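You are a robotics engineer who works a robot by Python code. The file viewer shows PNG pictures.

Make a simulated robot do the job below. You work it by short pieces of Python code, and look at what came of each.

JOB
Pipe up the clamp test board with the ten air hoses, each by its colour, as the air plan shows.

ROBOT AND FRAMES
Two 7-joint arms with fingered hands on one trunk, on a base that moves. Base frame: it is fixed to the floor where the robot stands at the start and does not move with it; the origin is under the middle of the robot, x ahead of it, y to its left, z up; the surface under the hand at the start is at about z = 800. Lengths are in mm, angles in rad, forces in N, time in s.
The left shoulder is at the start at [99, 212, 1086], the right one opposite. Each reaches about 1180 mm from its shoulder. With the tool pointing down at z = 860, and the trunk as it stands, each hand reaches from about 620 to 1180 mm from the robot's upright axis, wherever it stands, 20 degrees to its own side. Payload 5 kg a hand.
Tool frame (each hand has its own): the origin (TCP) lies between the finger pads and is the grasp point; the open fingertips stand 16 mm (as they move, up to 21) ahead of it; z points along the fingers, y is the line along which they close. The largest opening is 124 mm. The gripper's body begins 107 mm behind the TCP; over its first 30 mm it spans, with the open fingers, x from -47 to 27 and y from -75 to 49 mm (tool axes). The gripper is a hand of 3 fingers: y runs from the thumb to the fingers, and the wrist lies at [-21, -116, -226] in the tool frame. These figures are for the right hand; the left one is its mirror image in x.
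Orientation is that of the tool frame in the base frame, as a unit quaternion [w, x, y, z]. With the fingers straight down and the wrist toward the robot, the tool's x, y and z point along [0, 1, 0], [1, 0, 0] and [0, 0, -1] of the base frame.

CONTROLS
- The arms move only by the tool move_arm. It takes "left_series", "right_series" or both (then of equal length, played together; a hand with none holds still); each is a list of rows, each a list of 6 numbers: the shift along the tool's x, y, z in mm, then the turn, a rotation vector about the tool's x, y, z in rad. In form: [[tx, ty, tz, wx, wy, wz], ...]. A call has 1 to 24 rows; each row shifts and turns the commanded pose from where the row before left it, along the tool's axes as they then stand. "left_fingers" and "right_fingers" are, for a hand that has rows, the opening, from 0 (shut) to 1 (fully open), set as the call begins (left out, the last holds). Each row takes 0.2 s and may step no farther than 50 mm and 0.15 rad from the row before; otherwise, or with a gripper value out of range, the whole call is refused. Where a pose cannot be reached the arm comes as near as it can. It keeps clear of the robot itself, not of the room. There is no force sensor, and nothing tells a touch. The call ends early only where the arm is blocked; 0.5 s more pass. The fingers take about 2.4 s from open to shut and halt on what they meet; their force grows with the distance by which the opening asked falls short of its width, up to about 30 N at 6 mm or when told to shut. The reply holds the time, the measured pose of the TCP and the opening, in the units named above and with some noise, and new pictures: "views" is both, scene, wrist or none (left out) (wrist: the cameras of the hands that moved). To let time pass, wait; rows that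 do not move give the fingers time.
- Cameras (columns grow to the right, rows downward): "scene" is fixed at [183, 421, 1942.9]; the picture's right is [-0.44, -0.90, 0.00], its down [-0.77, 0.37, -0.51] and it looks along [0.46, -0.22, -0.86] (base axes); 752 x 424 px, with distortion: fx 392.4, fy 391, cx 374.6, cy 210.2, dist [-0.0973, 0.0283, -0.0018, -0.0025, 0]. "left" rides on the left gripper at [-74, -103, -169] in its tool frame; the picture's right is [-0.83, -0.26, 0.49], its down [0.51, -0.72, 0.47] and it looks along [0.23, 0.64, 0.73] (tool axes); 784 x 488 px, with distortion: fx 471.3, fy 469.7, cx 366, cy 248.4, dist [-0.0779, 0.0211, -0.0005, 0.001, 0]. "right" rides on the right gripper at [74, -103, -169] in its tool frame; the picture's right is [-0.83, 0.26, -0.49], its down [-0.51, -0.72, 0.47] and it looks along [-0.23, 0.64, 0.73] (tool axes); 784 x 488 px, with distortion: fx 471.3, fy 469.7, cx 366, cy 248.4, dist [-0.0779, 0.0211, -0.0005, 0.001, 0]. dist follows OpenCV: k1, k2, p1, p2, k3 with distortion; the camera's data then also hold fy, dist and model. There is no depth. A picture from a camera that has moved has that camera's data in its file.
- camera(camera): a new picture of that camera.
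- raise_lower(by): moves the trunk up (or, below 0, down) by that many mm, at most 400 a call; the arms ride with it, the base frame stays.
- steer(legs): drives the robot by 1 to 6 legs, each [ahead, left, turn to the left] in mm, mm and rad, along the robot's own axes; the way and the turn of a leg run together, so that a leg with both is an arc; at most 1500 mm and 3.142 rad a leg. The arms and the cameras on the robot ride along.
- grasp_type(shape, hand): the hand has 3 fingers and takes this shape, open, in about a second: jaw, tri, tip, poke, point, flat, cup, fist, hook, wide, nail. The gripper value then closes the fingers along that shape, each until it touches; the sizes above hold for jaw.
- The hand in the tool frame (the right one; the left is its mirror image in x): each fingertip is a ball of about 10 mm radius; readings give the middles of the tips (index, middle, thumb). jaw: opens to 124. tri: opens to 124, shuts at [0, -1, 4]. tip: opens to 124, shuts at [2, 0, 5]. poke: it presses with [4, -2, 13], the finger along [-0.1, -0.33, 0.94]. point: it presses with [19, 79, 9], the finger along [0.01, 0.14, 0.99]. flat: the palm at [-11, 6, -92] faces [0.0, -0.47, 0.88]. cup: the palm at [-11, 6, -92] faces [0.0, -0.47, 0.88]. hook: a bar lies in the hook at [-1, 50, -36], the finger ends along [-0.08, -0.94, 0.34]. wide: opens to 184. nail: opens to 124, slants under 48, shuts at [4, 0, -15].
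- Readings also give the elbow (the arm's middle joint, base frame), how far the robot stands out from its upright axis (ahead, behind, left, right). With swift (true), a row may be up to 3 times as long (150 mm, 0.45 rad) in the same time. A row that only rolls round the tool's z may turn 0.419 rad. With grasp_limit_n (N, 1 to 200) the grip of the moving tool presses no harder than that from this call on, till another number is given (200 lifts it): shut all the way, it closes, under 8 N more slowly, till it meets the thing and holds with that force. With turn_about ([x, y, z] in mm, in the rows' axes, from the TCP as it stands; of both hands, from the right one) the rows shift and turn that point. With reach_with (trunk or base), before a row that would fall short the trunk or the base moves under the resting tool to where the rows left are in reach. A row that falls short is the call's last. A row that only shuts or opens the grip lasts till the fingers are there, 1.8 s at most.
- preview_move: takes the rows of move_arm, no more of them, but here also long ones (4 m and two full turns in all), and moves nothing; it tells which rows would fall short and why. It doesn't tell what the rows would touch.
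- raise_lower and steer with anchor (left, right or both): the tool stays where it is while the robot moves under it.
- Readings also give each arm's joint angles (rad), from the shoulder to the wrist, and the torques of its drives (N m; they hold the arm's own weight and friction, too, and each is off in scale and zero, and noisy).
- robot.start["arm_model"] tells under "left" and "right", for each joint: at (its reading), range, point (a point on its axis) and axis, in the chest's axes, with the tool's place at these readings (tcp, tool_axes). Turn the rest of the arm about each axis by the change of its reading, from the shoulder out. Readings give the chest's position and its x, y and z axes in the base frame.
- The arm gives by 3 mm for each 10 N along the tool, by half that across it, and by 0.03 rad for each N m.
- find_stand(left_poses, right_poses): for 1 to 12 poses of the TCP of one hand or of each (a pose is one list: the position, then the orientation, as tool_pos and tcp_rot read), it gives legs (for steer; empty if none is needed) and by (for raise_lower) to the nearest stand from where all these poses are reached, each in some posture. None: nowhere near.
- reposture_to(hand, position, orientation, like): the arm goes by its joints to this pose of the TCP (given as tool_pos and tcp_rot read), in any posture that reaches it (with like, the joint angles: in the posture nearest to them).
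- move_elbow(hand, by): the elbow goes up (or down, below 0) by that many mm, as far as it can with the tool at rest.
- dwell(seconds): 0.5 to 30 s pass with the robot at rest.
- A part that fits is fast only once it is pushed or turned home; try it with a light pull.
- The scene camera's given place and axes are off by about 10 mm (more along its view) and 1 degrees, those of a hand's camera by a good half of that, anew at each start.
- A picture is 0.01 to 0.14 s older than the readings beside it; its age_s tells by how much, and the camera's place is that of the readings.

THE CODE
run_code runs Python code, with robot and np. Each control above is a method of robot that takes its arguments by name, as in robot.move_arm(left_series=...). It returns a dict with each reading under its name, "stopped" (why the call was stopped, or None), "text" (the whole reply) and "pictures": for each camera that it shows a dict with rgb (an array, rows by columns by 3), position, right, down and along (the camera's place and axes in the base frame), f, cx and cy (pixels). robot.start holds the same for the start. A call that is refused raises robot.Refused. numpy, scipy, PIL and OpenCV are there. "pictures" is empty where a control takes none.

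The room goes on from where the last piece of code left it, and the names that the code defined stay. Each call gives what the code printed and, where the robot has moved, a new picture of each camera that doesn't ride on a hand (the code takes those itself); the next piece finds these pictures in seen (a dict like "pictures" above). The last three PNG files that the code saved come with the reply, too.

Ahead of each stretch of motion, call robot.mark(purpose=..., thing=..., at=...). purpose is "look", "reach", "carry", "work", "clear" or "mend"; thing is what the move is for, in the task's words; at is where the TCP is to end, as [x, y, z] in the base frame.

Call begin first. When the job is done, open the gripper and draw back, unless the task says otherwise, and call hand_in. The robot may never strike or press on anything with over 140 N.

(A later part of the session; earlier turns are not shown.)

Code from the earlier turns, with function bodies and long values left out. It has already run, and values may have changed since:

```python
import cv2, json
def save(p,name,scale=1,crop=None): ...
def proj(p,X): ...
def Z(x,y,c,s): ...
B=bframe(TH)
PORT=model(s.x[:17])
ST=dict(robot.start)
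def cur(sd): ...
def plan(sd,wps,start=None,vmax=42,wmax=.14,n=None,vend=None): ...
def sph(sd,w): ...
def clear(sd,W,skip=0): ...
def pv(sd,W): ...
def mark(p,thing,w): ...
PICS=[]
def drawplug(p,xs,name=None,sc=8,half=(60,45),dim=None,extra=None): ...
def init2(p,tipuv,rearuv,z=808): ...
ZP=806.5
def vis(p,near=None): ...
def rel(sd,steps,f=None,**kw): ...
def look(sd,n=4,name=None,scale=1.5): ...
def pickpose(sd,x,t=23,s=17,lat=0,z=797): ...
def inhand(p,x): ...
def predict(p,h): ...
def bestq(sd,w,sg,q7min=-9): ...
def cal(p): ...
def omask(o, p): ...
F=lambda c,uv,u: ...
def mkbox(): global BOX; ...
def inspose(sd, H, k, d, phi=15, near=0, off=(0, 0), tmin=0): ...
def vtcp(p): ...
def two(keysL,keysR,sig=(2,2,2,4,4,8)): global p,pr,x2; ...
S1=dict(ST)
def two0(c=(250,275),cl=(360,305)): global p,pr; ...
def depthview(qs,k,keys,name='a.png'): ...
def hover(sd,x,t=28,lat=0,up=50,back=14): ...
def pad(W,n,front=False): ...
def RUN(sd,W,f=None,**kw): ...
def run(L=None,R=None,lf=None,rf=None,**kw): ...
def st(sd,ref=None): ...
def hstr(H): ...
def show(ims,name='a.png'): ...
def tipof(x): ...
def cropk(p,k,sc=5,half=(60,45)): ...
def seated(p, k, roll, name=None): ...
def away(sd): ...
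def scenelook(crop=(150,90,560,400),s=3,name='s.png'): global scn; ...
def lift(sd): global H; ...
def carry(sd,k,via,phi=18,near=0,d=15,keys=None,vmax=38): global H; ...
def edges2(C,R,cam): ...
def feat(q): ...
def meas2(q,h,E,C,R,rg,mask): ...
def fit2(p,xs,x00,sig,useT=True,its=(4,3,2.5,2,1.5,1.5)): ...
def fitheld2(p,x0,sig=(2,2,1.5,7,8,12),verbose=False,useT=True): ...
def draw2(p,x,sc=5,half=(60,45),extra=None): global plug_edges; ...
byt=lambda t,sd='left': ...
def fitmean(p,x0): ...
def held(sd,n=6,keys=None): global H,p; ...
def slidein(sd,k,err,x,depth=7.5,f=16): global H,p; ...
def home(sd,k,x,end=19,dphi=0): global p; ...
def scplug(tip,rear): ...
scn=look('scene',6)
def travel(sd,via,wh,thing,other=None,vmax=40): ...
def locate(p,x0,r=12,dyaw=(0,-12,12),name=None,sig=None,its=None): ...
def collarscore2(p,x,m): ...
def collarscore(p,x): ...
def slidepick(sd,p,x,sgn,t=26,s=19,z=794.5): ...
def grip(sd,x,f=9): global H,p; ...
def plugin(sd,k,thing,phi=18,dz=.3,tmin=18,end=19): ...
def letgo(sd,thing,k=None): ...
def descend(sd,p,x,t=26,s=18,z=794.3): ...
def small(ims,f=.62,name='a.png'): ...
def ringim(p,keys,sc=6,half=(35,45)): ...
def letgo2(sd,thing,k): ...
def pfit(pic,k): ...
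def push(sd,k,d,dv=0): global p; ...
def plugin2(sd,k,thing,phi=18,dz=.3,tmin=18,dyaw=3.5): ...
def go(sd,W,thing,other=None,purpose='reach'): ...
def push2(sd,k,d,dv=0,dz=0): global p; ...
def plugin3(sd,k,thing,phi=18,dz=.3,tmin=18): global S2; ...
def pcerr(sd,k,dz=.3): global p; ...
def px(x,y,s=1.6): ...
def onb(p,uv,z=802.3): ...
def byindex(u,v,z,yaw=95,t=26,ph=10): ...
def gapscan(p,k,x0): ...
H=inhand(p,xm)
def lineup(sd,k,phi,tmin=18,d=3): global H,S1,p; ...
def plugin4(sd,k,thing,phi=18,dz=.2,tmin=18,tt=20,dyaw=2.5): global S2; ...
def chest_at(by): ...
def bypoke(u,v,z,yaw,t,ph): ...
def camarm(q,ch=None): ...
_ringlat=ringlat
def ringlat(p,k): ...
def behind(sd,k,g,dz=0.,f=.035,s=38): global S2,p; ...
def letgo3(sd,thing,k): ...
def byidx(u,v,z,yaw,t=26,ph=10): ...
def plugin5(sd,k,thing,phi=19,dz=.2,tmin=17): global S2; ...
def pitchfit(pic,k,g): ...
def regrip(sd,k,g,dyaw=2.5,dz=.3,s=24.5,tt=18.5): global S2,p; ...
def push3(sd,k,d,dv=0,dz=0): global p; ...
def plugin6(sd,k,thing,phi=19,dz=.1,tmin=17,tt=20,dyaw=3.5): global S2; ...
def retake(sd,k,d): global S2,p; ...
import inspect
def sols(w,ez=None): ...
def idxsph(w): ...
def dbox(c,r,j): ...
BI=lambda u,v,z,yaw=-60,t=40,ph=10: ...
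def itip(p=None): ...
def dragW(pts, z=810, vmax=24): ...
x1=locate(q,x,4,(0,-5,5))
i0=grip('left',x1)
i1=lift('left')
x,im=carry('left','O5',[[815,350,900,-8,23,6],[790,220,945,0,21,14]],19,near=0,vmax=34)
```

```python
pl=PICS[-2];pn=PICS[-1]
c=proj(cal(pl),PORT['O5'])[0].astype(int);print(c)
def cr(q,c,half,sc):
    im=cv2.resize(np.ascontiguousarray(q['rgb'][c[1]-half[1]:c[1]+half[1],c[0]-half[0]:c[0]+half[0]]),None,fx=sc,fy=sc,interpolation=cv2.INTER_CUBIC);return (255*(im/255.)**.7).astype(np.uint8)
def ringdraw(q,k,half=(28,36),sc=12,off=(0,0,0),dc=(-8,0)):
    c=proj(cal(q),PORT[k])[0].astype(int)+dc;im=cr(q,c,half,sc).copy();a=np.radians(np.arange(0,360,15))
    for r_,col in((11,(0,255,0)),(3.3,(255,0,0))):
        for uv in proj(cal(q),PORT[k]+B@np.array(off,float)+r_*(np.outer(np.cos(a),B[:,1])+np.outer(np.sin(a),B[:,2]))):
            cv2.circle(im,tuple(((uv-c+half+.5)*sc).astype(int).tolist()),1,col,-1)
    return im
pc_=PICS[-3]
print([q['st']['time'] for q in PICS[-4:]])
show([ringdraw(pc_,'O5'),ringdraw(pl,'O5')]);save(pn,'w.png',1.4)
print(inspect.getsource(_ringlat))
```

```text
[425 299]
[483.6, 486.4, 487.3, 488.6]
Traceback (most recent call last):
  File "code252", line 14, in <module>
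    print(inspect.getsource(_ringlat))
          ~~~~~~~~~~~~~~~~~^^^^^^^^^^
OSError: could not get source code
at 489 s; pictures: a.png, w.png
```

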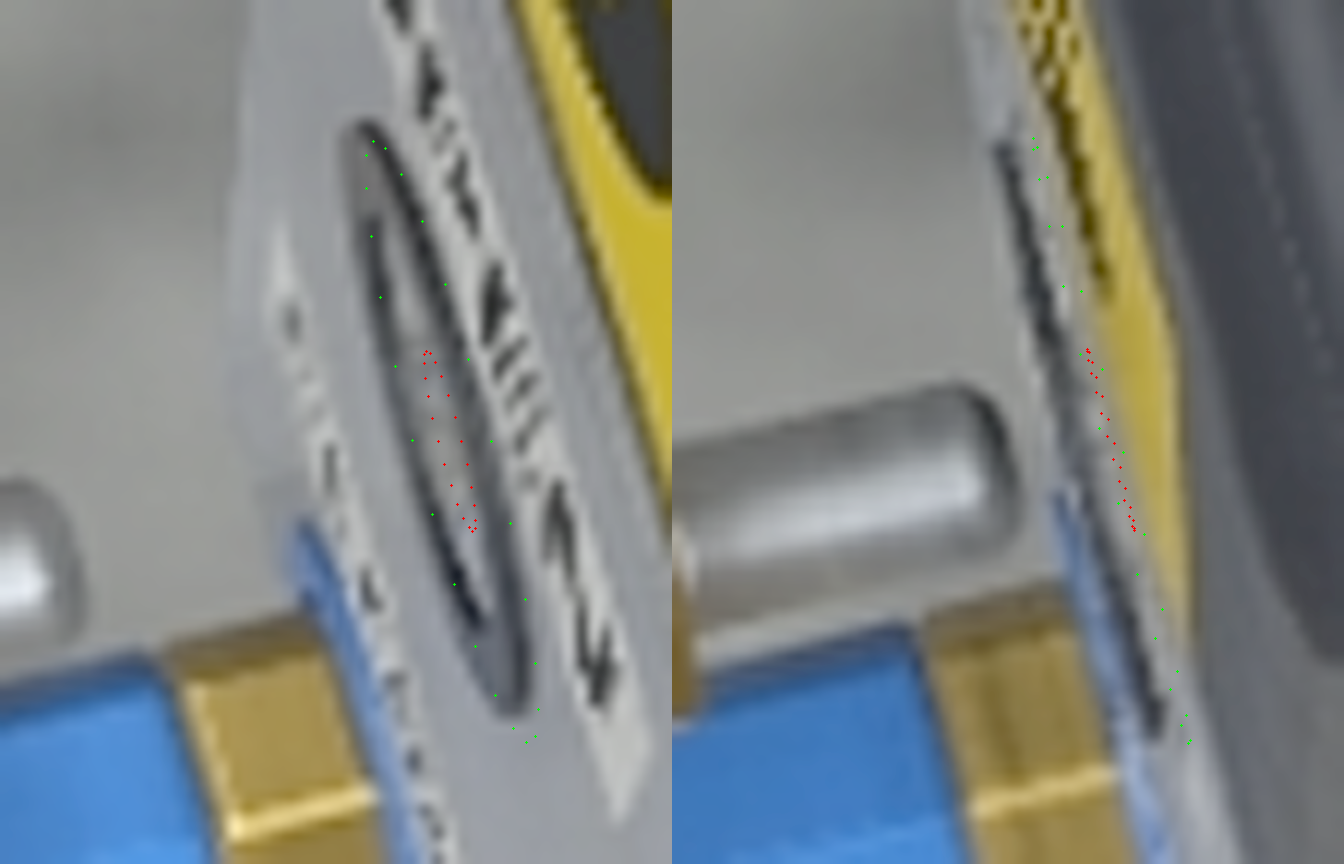

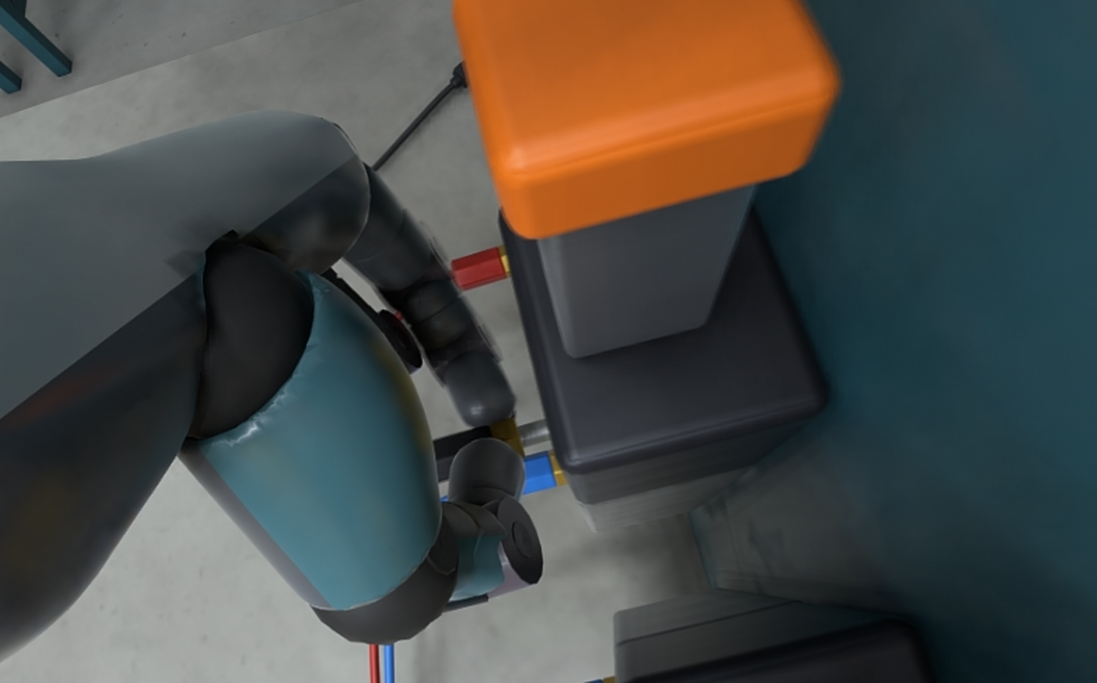

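```python
show([ringdraw(pl,'O5',(55,36),6,dc=(-35,0)),ringdraw(pn,'O5',(55,36),6,dc=(-35,0))])
print(B.T@cal(pl)['position'],B.T@cal(pn)['position'])
```

```text
[ 877.718   84.633 1131.281] [ 888.502   86.482 1132.431]
at 489 s; pictures: a.png
```

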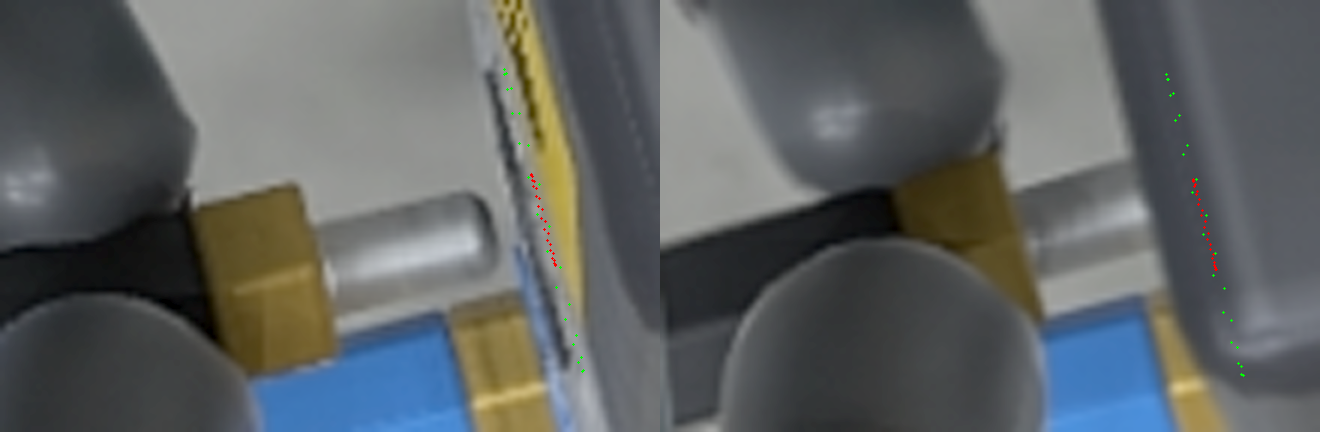

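```python
mark('mend','black hose plug into clamp 5 OPEN',cur('left')+[5,-2,0,0,0,0])
rel('left',[[-2.2,-.4,0],[-1.3,-1.1,0]]);st('left',S1);p=look('left',8)
R_=[]
for g in(12,13,14,15):
  for y in(0,5):
    for r in(0,30):
        xx,ql=fit2(p,np.r_[883.5-g,128.8,934.5,y,0,r],np.r_[883.5-g,128.8,934.5,y,0,r],(2,2,1,5,3,30),useT=False,its=(4,3,2,1.5,1.5));R_.append((ql['sc'],xx,ql))
R_.sort(key=lambda o:-o[0])
for o in R_[:4]: print(o[1].round(1),o[2],tipof(o[1]).round(1))
x=R_[0][1];show([ringdraw(p,'O5',(55,36),6,dc=(-35,0)),cv2.resize(draw2(p,x,6,(55,36)),(660,432))])
```

```text
left [860.  126.9 924.7   6.9  16.1  18.8] open 2.5 tips [[-6.4, 11.1, -13.3], [-2.4, -15.4, -16.5]] q [ 2.28  1.08 -1.72  1.8  -1.85  1.75 -0.26] elb [ 544.  447. 1178.] t 489.8 F [ 0.3  0.1 -0.1]
[869.7 128.9 934.6   8.1  -0.2  -2.5] {'sc': 0.75, 'med': 0.1, 'd': array([14.8, 14.8]), 'sd': array([1. , 2.8])} [881.7 130.6 934.5]
[869.6 128.9 934.5   8.1   0.   -2.8] {'sc': 0.75, 'med': 0.1, 'd': array([14.8, 14.9]), 'sd': array([1. , 2.8])} [881.7 130.6 934.5]
[869.5 128.9 934.7   7.4   1.3  53.1] {'sc': 0.73, 'med': 0.14, 'd': array([14.7, 15.1]), 'sd': array([1. , 1.4])} [881.5 130.5 934.9]
[869.5 128.9 934.7   7.5   1.2  53.9] {'sc': 0.73, 'med': 0.14, 'd': array([14.7, 15. ]), 'sd': array([1. , 1.4])} [881.5 130.5 934.9]
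at 490 s; pictures: scene, a.png
```

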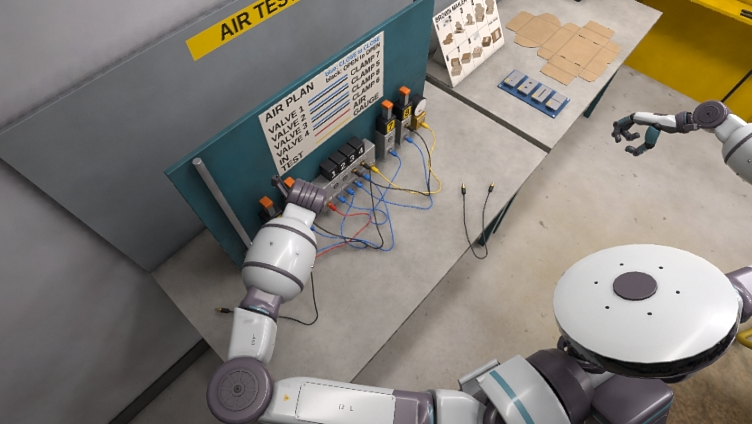

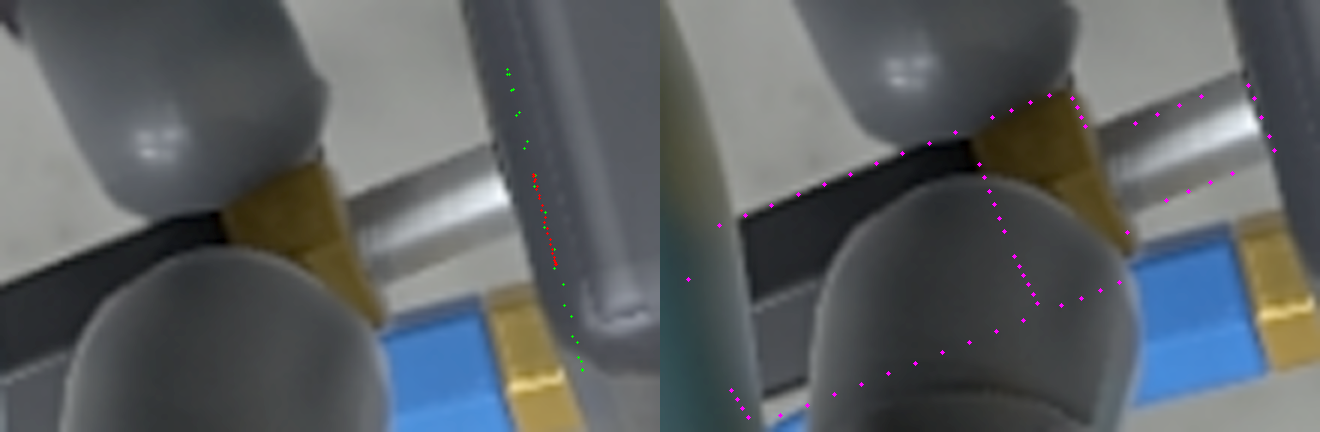

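```python
x[5]=0;H=inhand(p,x);print(hstr(H))
w0=vis(p,0);wi=inspose('left',H,'O5',2.5,19,off=(.3,0),tmin=17);print(w0.round(1),wi.round(1),clear('left',[wi+[10,0,0,0,0,0]],2))
e=np.r_[1.,0,0,0,0,0];W=np.array([w0,w0*.6+wi*.4-2.5*e,wi-2.5*e,wi]);RUN('left',W);S1=dict(ST);st('left')
p=look('left',8);x0=predict(p,H);x,ql=fit2(p,x0,x0,(1.5,1.5,.5,3,1,30),useT=False,its=(3,2,1.5,1.5));print(x.round(1),ql,'tip',tipof(x).round(1),'pred',tipof(x0).round(1));print(B.T@_ringlat(p,'O5')[0])
show([ringdraw(p,'O5',(55,36),6,dc=(-35,0)),cv2.resize(draw2(p,x,6,(55,36)),(660,432))])
```

```text
H [-11.8  -2.5  -5.9] t 15.9 yaw 1.2
[860.2 127.2 925.3   6.9  16.1  18.9] [859.4 127.7 924.5  -1.3  17.4  19. ] (np.float64(8.9), 'row', 0, 'sph', 3, 'box', 8)
left [859.6 127.2 923.9  -1.1  17.2  19.1] open 2.5 tips [[-6.4, 11.1, -13.3], [-2.4, -15.4, -16.5]] q [ 2.28  1.12 -1.71  1.83 -1.9   1.7  -0.37] elb [ 536.  462. 1179.] t 491.1
[869.  128.5 933.8   0.3   1.2 -11.1] {'sc': 0.57, 'med': 0.19, 'd': array([14. , 15.4]), 'sd': array([0.5, 0.9])} tip [881.2 128.6 934. ] pred [881.1 127.8 933.9]
[-0.     2.924  0.672]
at 491 s; pictures: scene, a.png
```

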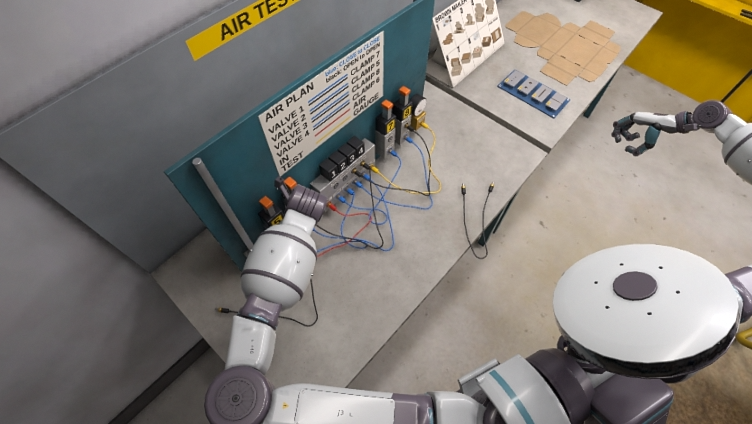

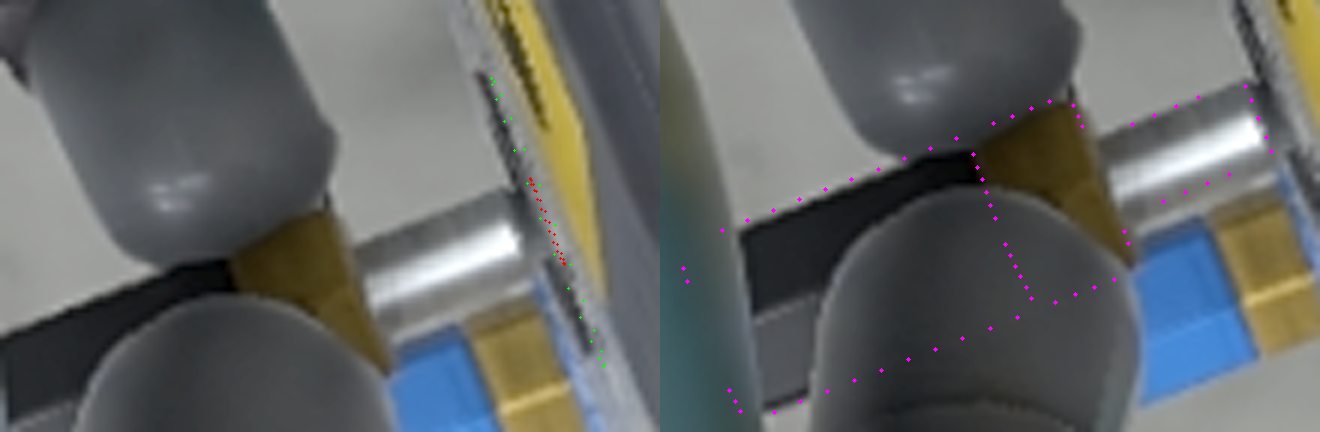

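```python
H=inhand(p,x);rel('left',[[1.2,.2,.2],[1.4,0,0],[1.4,0,0]]);st('left',S1)
p=look('left',8);x0=predict(p,H);x1,ql=fit2(p,x0,x0,(3,1.5,.5,3,1,30),useT=False,its=(5,4,3,2,1.5,1.5));print(x1.round(1),x0.round(1),ql)
show([ringdraw(p,'O5',(55,36),6,dc=(-35,0)),cv2.resize(draw2(p,x1,6,(55,36)),(660,432))])
```

```text
left [862.3 126.8 925.5  -1.1  17.2  19.1] open 2.5 tips [[-6.4, 11.1, -13.3], [-2.4, -15.4, -16.5]] q [ 2.28  1.11 -1.71  1.82 -1.9   1.7  -0.38] elb [ 535.  459. 1177.] t 492.0 F [-1.3 -0.2 -0.9]
[872.1 128.3 934.8   0.3   1.4 -20.2] [872.2 128.2 934.8   0.4   1.2 -11.2] {'sc': 0.61, 'med': 0.15, 'd': array([13.9, 15.4]), 'sd': array([0.5, 0.9])}
at 492 s; pictures: scene, a.png
```

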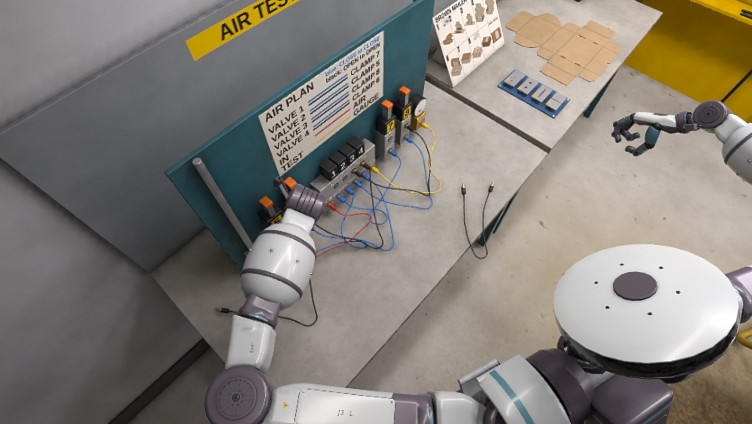

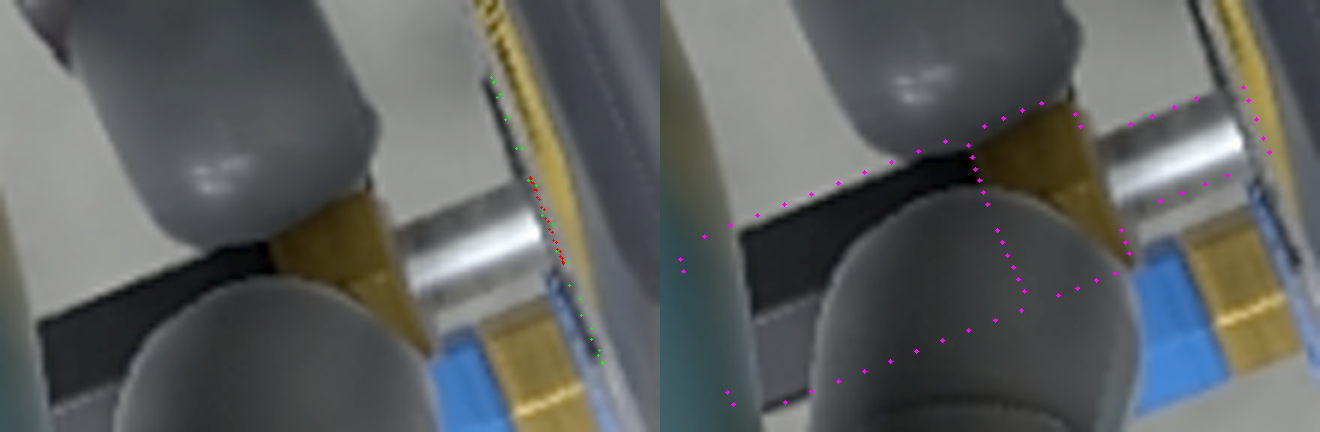

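```python
rel('left',[[1.5,0,0],[1.5,0,0]]);st('left',S1)
p=look('left',8);x0=predict(p,H);x1,ql=fit2(p,x0,x0,(3,1.5,.5,3,1,30),useT=False,its=(5,4,3,2,1.5,1.5));print(x1.round(1),x0.round(1),ql)
show([ringdraw(p,'O5',(55,36),6,dc=(-35,0)),cv2.resize(draw2(p,x1,6,(55,36)),(660,432))])
```

```text
left [866.  127.5 925.5  -1.1  17.3  19.1] open 2.4 tips [[-6.4, 11.1, -13.3], [-2.4, -15.4, -16.5]] q [ 2.27  1.11 -1.71  1.82 -1.9   1.7  -0.38] elb [ 538.  460. 1175.] t 492.9 F [-4.3 -0.2 -1.6]
[874.2 128.4 934.7   1.1   1.5 -12.5] [874.9 128.3 934.7   0.4   1.2 -11.2] {'sc': 0.65, 'med': 0.16, 'd': array([13.9, 15.4]), 'sd': array([0.5, 0.9])}
at 493 s; pictures: scene, a.png
```

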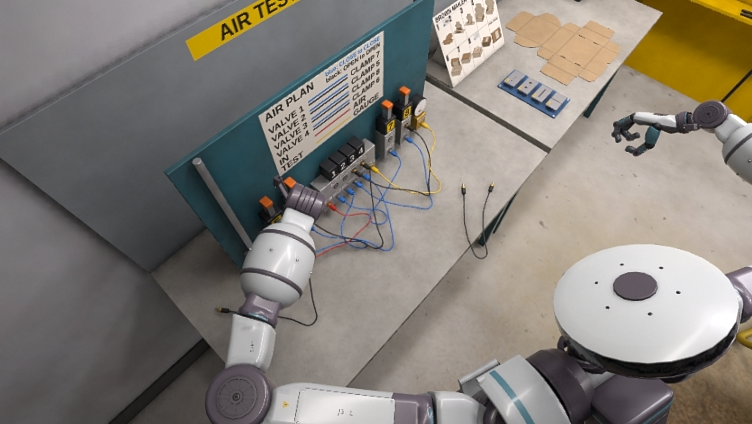

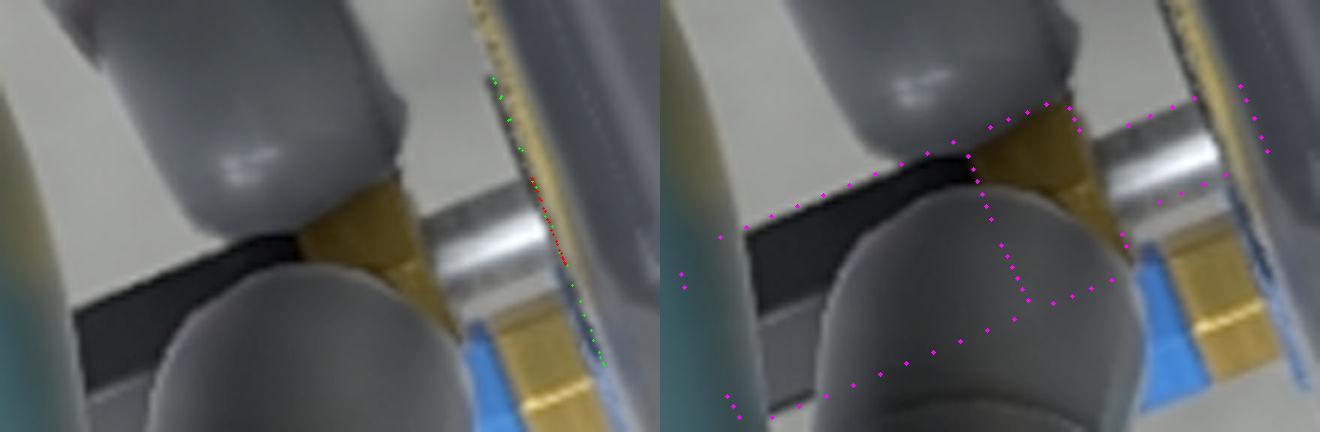

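```python
rel('left',[[1.5,0,-.5],[2,0,0]]);st('left',S1)
p=look('left',8);x0=predict(p,H);x1,ql=fit2(p,x0,x0,(3,1.5,.5,3,1,30),useT=False,its=(6,5,4,3,2,1.5,1.5));print(x1.round(1),x0.round(1),ql,gapscan(p,'O5',x0))
show([ringdraw(p,'O5',(55,36),6,dc=(-35,0)),cv2.resize(draw2(p,x1,6,(55,36)),(660,432))])
```

```text
left [868.  127.2 924.5  -1.3  17.3  19.1] open 2.4 tips [[-6.4, 11.1, -13.3], [-2.4, -15.4, -16.5]] q [ 2.27  1.11 -1.71  1.81 -1.9   1.7  -0.39] elb [ 538.  456. 1178.] t 493.7 F [-6.5 -0.6  0. ]
[876.8 128.9 934.2   1.7   1.3 -15.3] [877.7 128.8 934.2   0.3   1.3 -11.2] {'sc': 0.64, 'med': 0.08, 'd': array([14. , 15.2]), 'sd': array([0.5, 1. ])} (5.625, np.float64(0.88))
at 494 s; pictures: scene, a.png
```

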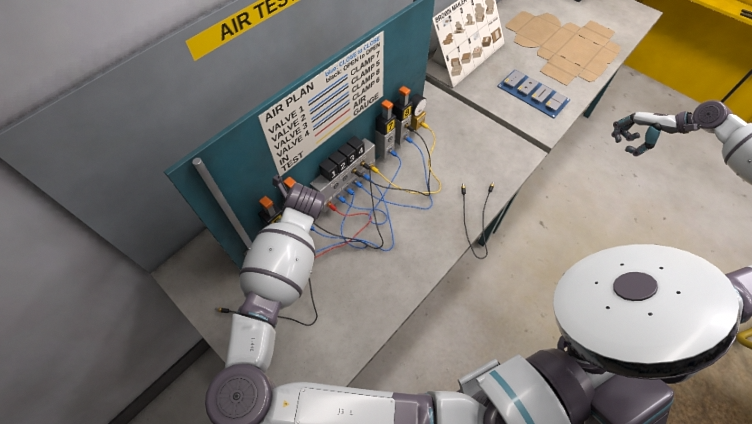

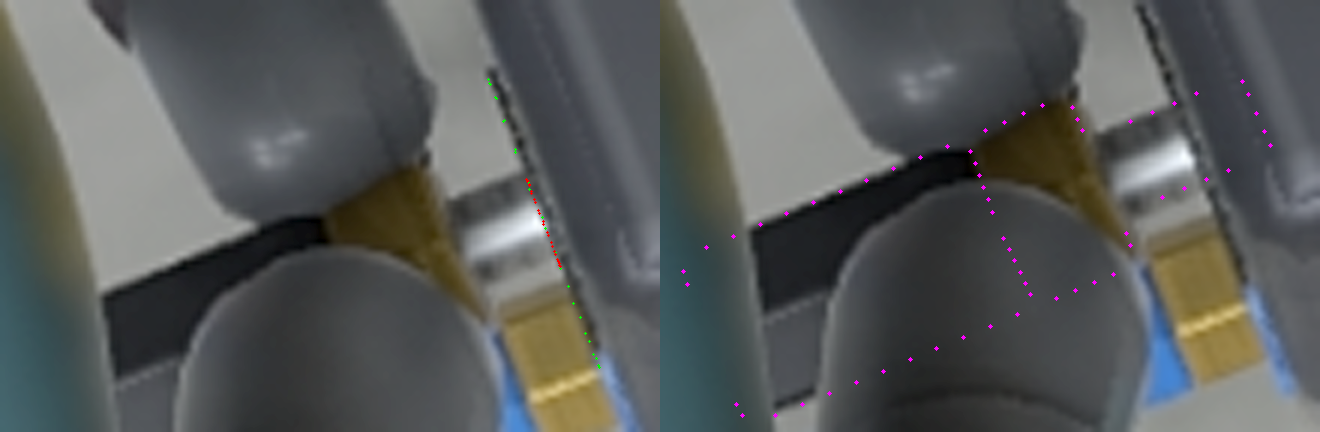

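```python
ringlat_auto=ringlat
OFF={'O5':.5}
def ringlat(p,k):
    if k in OFF: return B[:,1]*OFF[k],0,0
    return ringlat_auto(p,k)
mark('work','black hose plug into clamp 5 OPEN',cur('left')+[-2,0,-3,4,3,0])
S2=dict(S1);g,i2,xx,e=regrip('left','O5',6.3,3.5,-.6,tt=21,s=23);print(g,ST['left_opening']);show([cropk(p,'O5',7,(70,45))])
```

```text
shift [-13.3  -4.5  -5.6   4.6   3.6   0. ]
before closing [ 1.2  0.  -1. ]
left [857.3 123.6 918.1   3.7  21.   19.7] open 7.4 tips [[-7.5, 12.9, -15.0], [-1.7, -13.6, -18.1]] q [ 2.29  1.1  -1.74  1.86 -1.92  1.7  -0.22] elb [ 539.  459. 1174.] t 496.3 F [ 5.3  1.7 -0.6]
gap 8.5 plug [875.9 128.  934.4   1.8   9.   28.7] (0.51, 35, 85) tips [[857.5, 140.9, 929.3], [852.5, 115.8, 939.0]]
pc to axis [29.   1.   1.5]
(8.5, np.float64(0.98)) 7.4
at 497 s; pictures: scene, a.png
```

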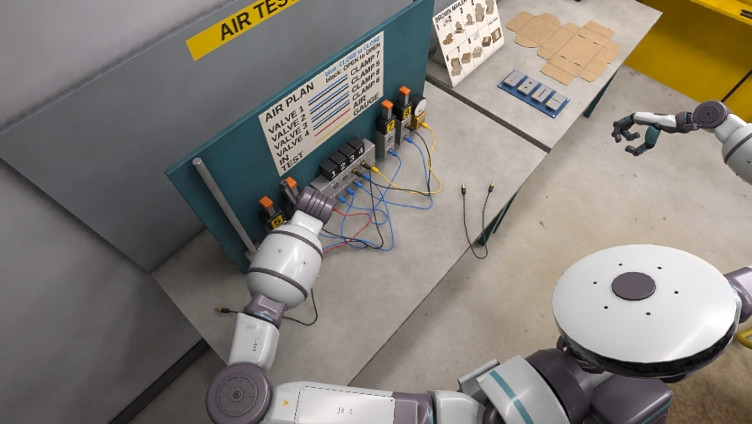

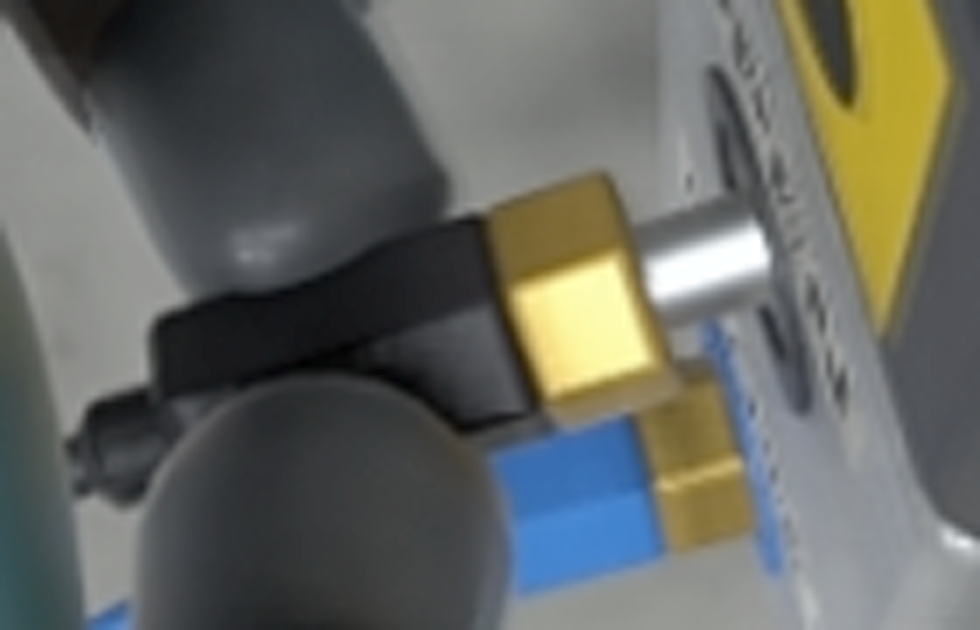

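```python
g,i3=push3('left','O5',18,-1.2,1.5);show([cropk(p,'O5',7,(70,45))])
```

```text
left [866.7 124.  921.4   3.7  21.2  19.5] open 8.7 tips [[-6.1, 13.1, -13.7], [-1.1, -13.8, -18.8]] q [ 2.28  1.09 -1.74  1.83 -1.92  1.7  -0.24] elb [ 544.  453. 1174.] t 498.1 F [-19.5   2.5  -2.3]
home gap (1.0833333333333333, np.float64(0.44))
at 498 s; pictures: scene, a.png
```

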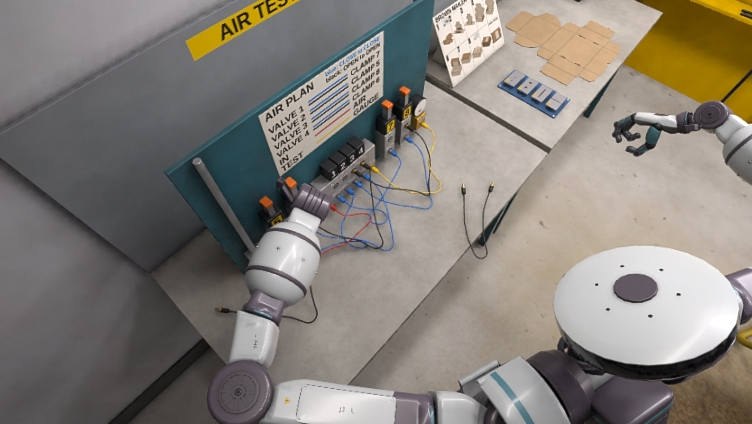

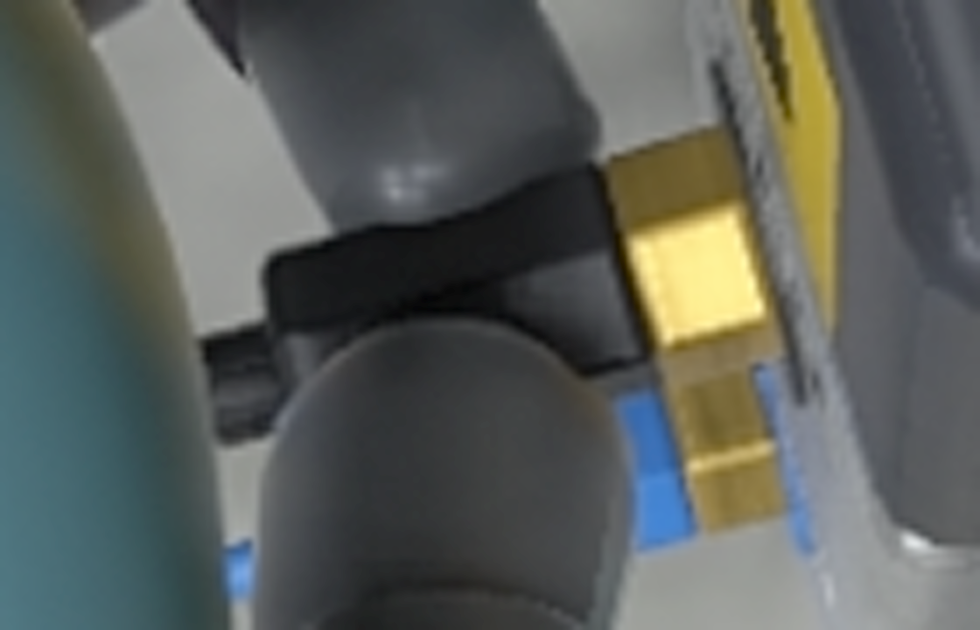

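```python
q=letgo2('left','black hose in clamp 5 OPEN','O5');st('left');show([cropk(q,'O5',6,(70,45))]);save(q,'w.png',1.3)
scenelook((190,260,350,380),6,'s.png')
```

```text
pull [5.6 4.6 0.6] open 26.0 released gap (1.25, np.float64(0.7))
left [863.7 120.1 920.1   3.4  21.   19.3] open 26.0 tips [[-3.7, 22.9, -14.4], [-1.9, -23.2, -16.6]] q [ 2.28  1.09 -1.74  1.84 -1.92  1.7  -0.23] elb [ 540.  452. 1176.] t 500.3
at 500 s; pictures: scene, a.png, w.png, s.png
```

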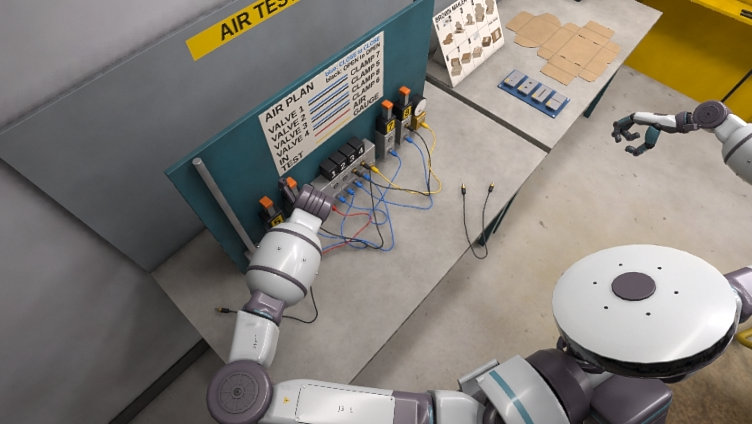

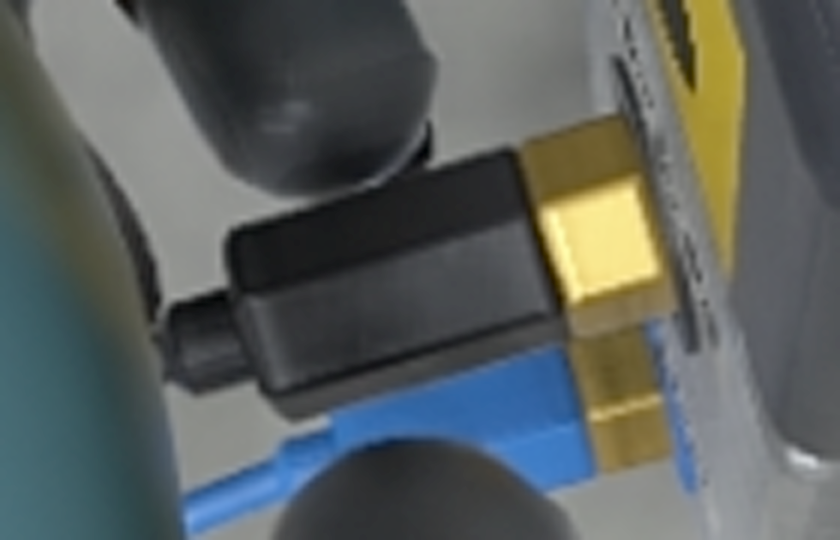

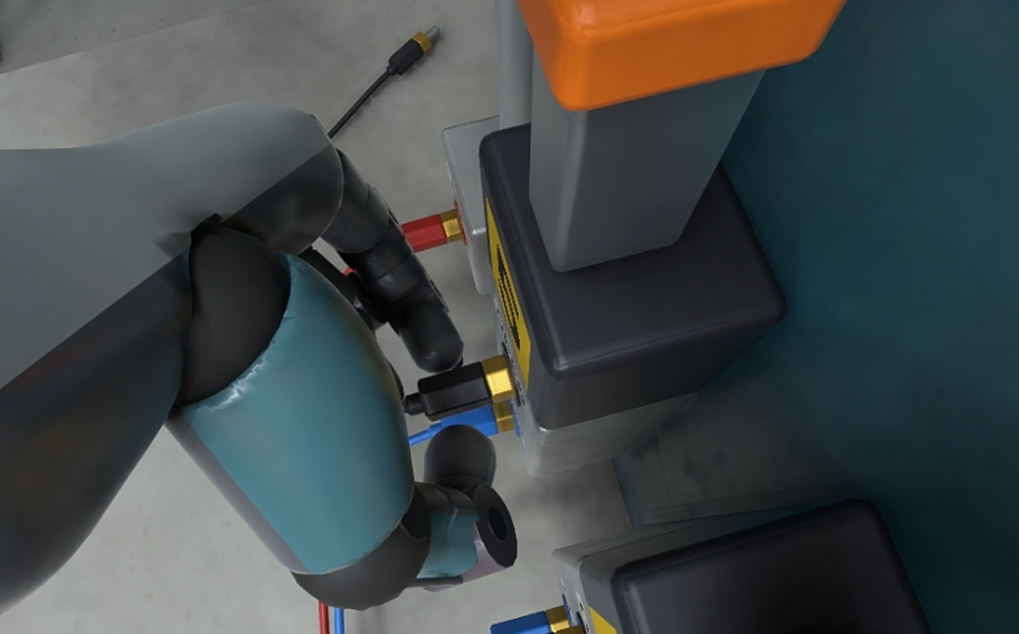

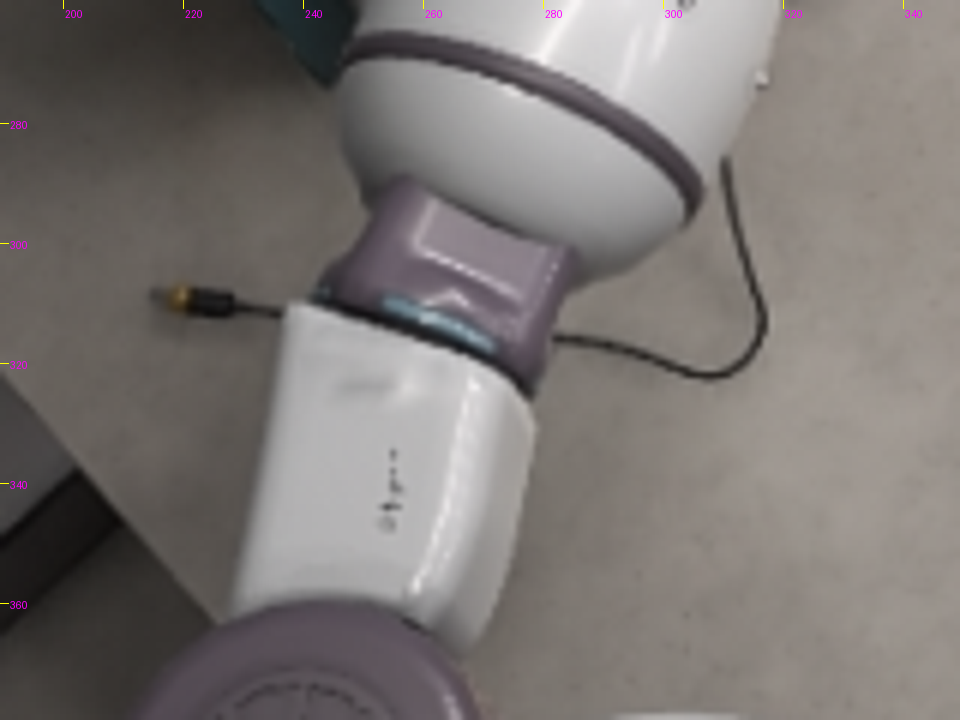

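```python
xs=scplug(Z(152,294,(190,260),6),Z(233,304,(190,260),6));xq=init2(q,px(438,29,1.3),px(392,69,1.3),ZP);print(xs.round(1),xq.round(1))
for yaw in(xq[3],35,30,25,20,15,10):
  for t in(22,26,32):
    y=xq.copy();y[3]=yaw;w=pickpose('left',y,t);c,r=sph('left',w)
    print(round(yaw),t,'wrist',c[12].round(),'cam',c[13].round(),'pipe',dbox(c,r,5).min().round(),'board',dbox(c,r,1).min().round(),'clamp5',dbox(c,r,8).min().round())
for n,xy in [('a',(280,314)),('b',(555,338)),('c',(640,353)),('d',(710,376)),('e',(763,320)),('f',(727,165))]: print(n,onb(scn,Z(*xy,(190,260),6)))
```

```text
[897.2 404.8 805.4  36.3   0.    0. ] [895.8 407.4 805.4  33.9   0.    0. ]
34 22 wrist [862. 246. 999.] cam [951. 308. 994.] pipe -24.0 board 7.0 clamp5 32.0
34 26 wrist [851. 238. 991.] cam [940. 301. 994.] pipe -15.0 board -0.0 clamp5 29.0
34 32 wrist [836. 228. 978.] cam [924. 290. 992.] pipe -1.0 board -7.0 clamp5 26.0
35 22 wrist [865. 245. 999.] cam [952. 309. 994.] pipe -27.0 board 7.0 clamp5 31.0
35 26 wrist [854. 238. 991.] cam [942. 302. 994.] pipe -18.0 board 1.0 clamp5 27.0
35 32 wrist [839. 227. 978.] cam [927. 291. 992.] pipe -4.0 board -8.0 clamp5 24.0
30 22 wrist [851. 248. 999.] cam [944. 304. 994.] pipe -13.0 board 3.0 clamp5 38.0
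30 26 wrist [840. 242. 991.] cam [933. 298. 994.] pipe -3.0 board -3.0 clamp5 36.0
30 32 wrist [824. 233. 978.] cam [916. 289. 992.] pipe 12.0 board -1.0 clamp5 37.0
25 22 wrist [837. 253. 999.] cam [935. 301. 994.] pipe 2.0 board -0.0 clamp5 47.0
25 26 wrist [825. 247. 991.] cam [923. 295. 994.] pipe 12.0 board -2.0 clamp5 48.0
25 32 wrist [809. 240. 978.] cam [906. 287. 992.] pipe 27.0 board 9.0 clamp5 52.0
20 22 wrist [824. 259. 999.] cam [925. 298. 994.] pipe 16.0 board -1.0 clamp5 59.0
20 26 wrist [812. 254. 991.] cam [913. 293. 994.] pipe 26.0 board 4.0 clamp5 61.0
20 32 wrist [795. 248. 978.] cam [895. 287. 992.] pipe 35.0 board 19.0 clamp5 67.0
15 22 wrist [811. 265. 999.] cam [915. 295. 994.] pipe 30.0 board 4.0 clamp5 71.0
15 26 wrist [799. 262. 991.] cam [903. 292. 994.] pipe 40.0 board 13.0 clamp5 75.0
15 32 wrist [781. 257. 978.] cam [885. 287. 992.] pipe 37.0 board 30.0 clamp5 83.0
10 22 wrist [799. 273. 999.] cam [906. 294. 994.] pipe 42.0 board 11.0 clamp5 84.0
10 26 wrist [786. 271. 991.] cam [893. 292. 994.] pipe 40.0 board 23.0 clamp5 90.0
10 32 wrist [769. 268. 978.] cam [874. 289. 992.] pipe 41.0 board 40.0 clamp5 100.0
a [852.9 374.  802.3]
b [741.8 287.2 802.3]
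c [705.1 263.6 802.3]
d [671.2 247.9 802.3]
e [672.3 210.7 802.3]
f [744.8 166.9 802.3]
at 500 s; pictures: none, as the robot has not moved
```

```python
T=np.array([[-4.9,22.1,-14.2],[12.2,-3.9,-58],[-2.8,-22.8,-17.2]])
wd=byidx(853,372,830,10,26,10)
w,wa=away('left');W=plan('left',[wa,[805,170,985,5,23,16],[835,340,900,10,26,11],wd],start=w,vmax=38,wmax=.148)
go('left',W,'black hose');p=look('left',6);x=locate(p,(xs+xq)/2,8);save(p,'w.png',1.3)
```

```text
12 (np.float64(21.4), 'row', 0, 'sph', 3, 'box', 8) 772 every row is in reach
left [858.5 349.6 820.3  10.   26.1  10.2] open 25.8 tips [[-5.3, 21.9, -15.3], [-2.9, -22.4, -16.8]] q [ 2.11  1.37 -1.8   1.84 -2.22  1.58 -0.29] elb [ 450.  547. 1140.] t 503.1
plug [896.2 407.4 805.4  35.    0.2  -1.4] (0.4, 61, 73) collar 0.43
at 503 s; pictures: scene, w.png
```

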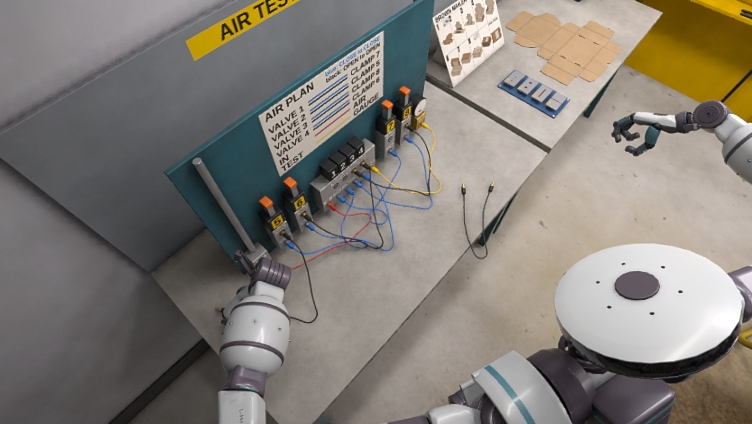

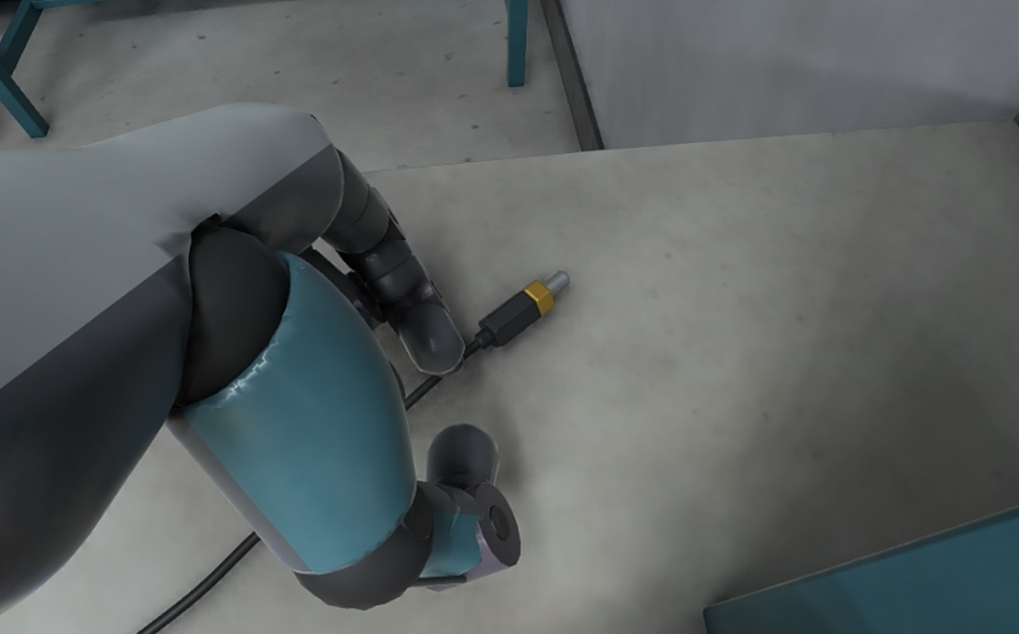

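```python
T=np.array(ST['left_fingertips']);a=onb(p,px(430,385,1.3));b=onb(p,px(470,350,1.3));print(a,b,itip(p))
c0=a[:2]+np.array([2.3,-3.3]);print(c0)
w0=vis(p,0);P_=lambda du,dv,z,yaw=10:byidx(c0[0]+du,c0[1]+dv,z,yaw,26,10)
W=np.array([w0,P_(0,0,821),P_(0,0,814),P_(0,0,810.3),P_(-5,0,810.3),P_(-16,1,810.3),P_(-30,2,810.3,11),P_(-44,3,810.3,12),P_(-54,4,810.3,13),P_(-58,4,810.3,13)])
mark('work','black hose, draw its plug clear of the air pipe',W[-1]);RUN('left',W);st('left',p['st']);p=look('left',6,'w.png',1.3);print(itip(p))
```

```text
[847.3 372.8 802.3] [864.2 386.4 802.3] [852.4 373.3 832. ]
[849.6 369.5]
left [799.9 349.9 803.2  12.9  26.    9.5] open 23.8 tips [[-4.8, 20.9, -15.2], [-2.9, -22.4, -16.8]] q [ 2.05  1.44 -1.77  1.98 -2.24  1.64 -0.17] elb [ 422.  564. 1131.] t 505.2 F [ 4.6 -0.7 12. ]
[793.3 371.9 814.5]
at 505 s; pictures: scene, w.png
```

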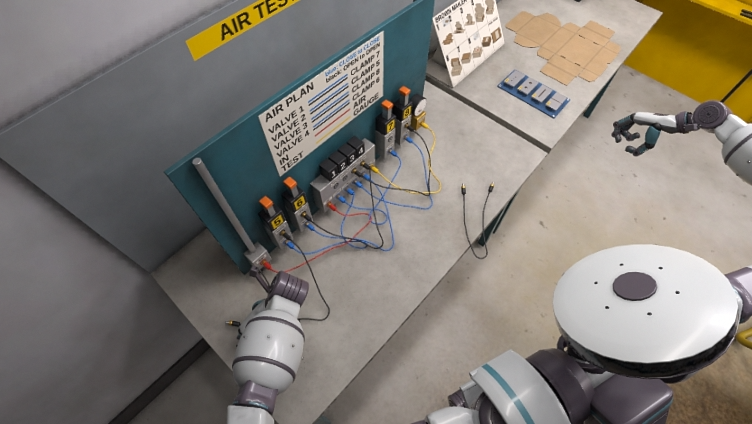

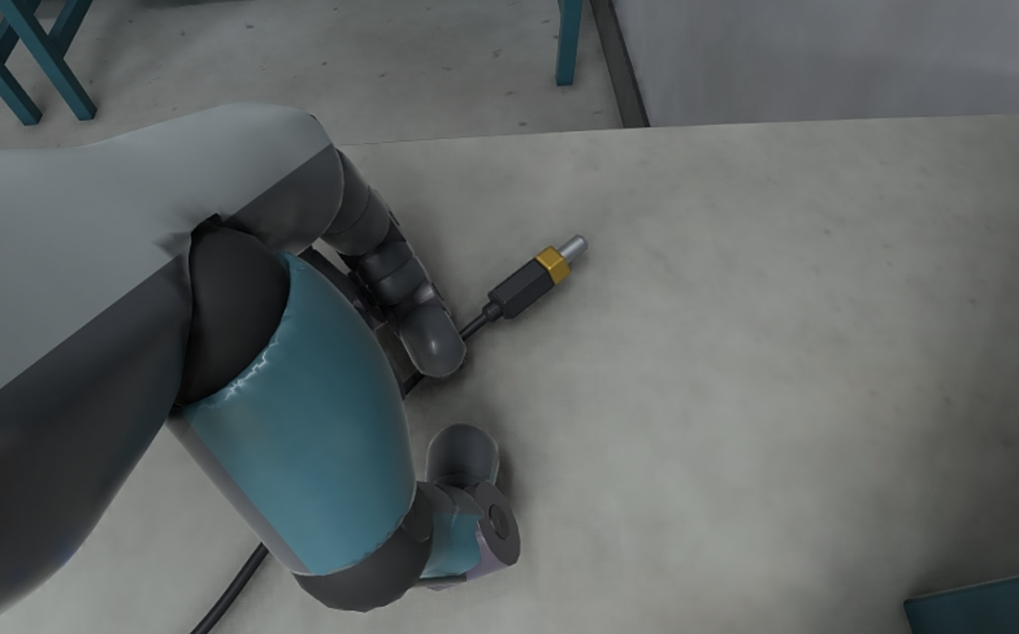

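```python
x0=init2(p,px(585,238,1.3),px(497,307,1.3),ZP);x=locate(p,x0,6)
w=pickpose('left',x,26);c,r=sph('left',w);print('wrist',c[12].round(),'cam',c[13].round(),'pipe',dbox(c,r,5).min().round(),'board',dbox(c,r,1).min().round(),'clamp5',dbox(c,r,8).min().round());print(sols(w))
wh=hover('left',x,26,up=36,back=6);print(wh.round(),clear('left',[wh],6))
```

```text
plug [840.5 413.  805.4  37.8   0.1  -0.6] (0.43, 46, 73) collar 0.23
wrist [807. 241. 991.] cam [892. 310. 994.] pipe 29.0 board 31.0 clamp5 54.0
sg1 m0.23 q[ 2.47  1.19 -2.34  1.67 -1.93  1.74  0.1 ] elb[ 503.  496. 1188.] ez 1084..1212 cam(-14, 111)
   sg-1 none
[825. 402. 830.  38.  26.   0.] (np.float64(33.1), 'row', 0, 'sph', 13, 'box', 1)
at 505 s; pictures: none, as the robot has not moved
```

```python
w=cur('left');W=plan('left',[w+[0,0,26,0,0,0],wh+[-6,-10,8,-5,0,2],wh],vmax=25,wmax=.13);print(len(W),pv('left',np.vstack([W,pickpose('left',x,26)])))
go('left',W,'black hose plug');p=look('left',6);x=locate(p,x,8);show([drawplug(p,[x],sc=5,half=(80,60))])
```

```text
6 every row is in reach
left fingertips at the last pose, as now bent (base frame): [[603.0, 690.0, 807.0], [607.0, 647.0, 837.0], [639.0, 666.0, 808.0]]
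6 (np.float64(25.0), 'row', 0, 'sph', 5, 'box', 0) 851 every row is in reach
left [823.2 403.1 826.1  37.7  25.9   0.2] open 25.8 tips [[-4.1, 22.0, -14.7], [-2.9, -22.4, -16.8]] q [ 2.09  1.29 -1.78  1.71 -2.08  1.94  0.02] elb [ 480.  527. 1131.] t 506.8
plug [834.6 420.1 805.4  47.8   0.   -0.4] (0.41, 32, 73) collar 0.71
at 507 s; pictures: scene, a.png
```

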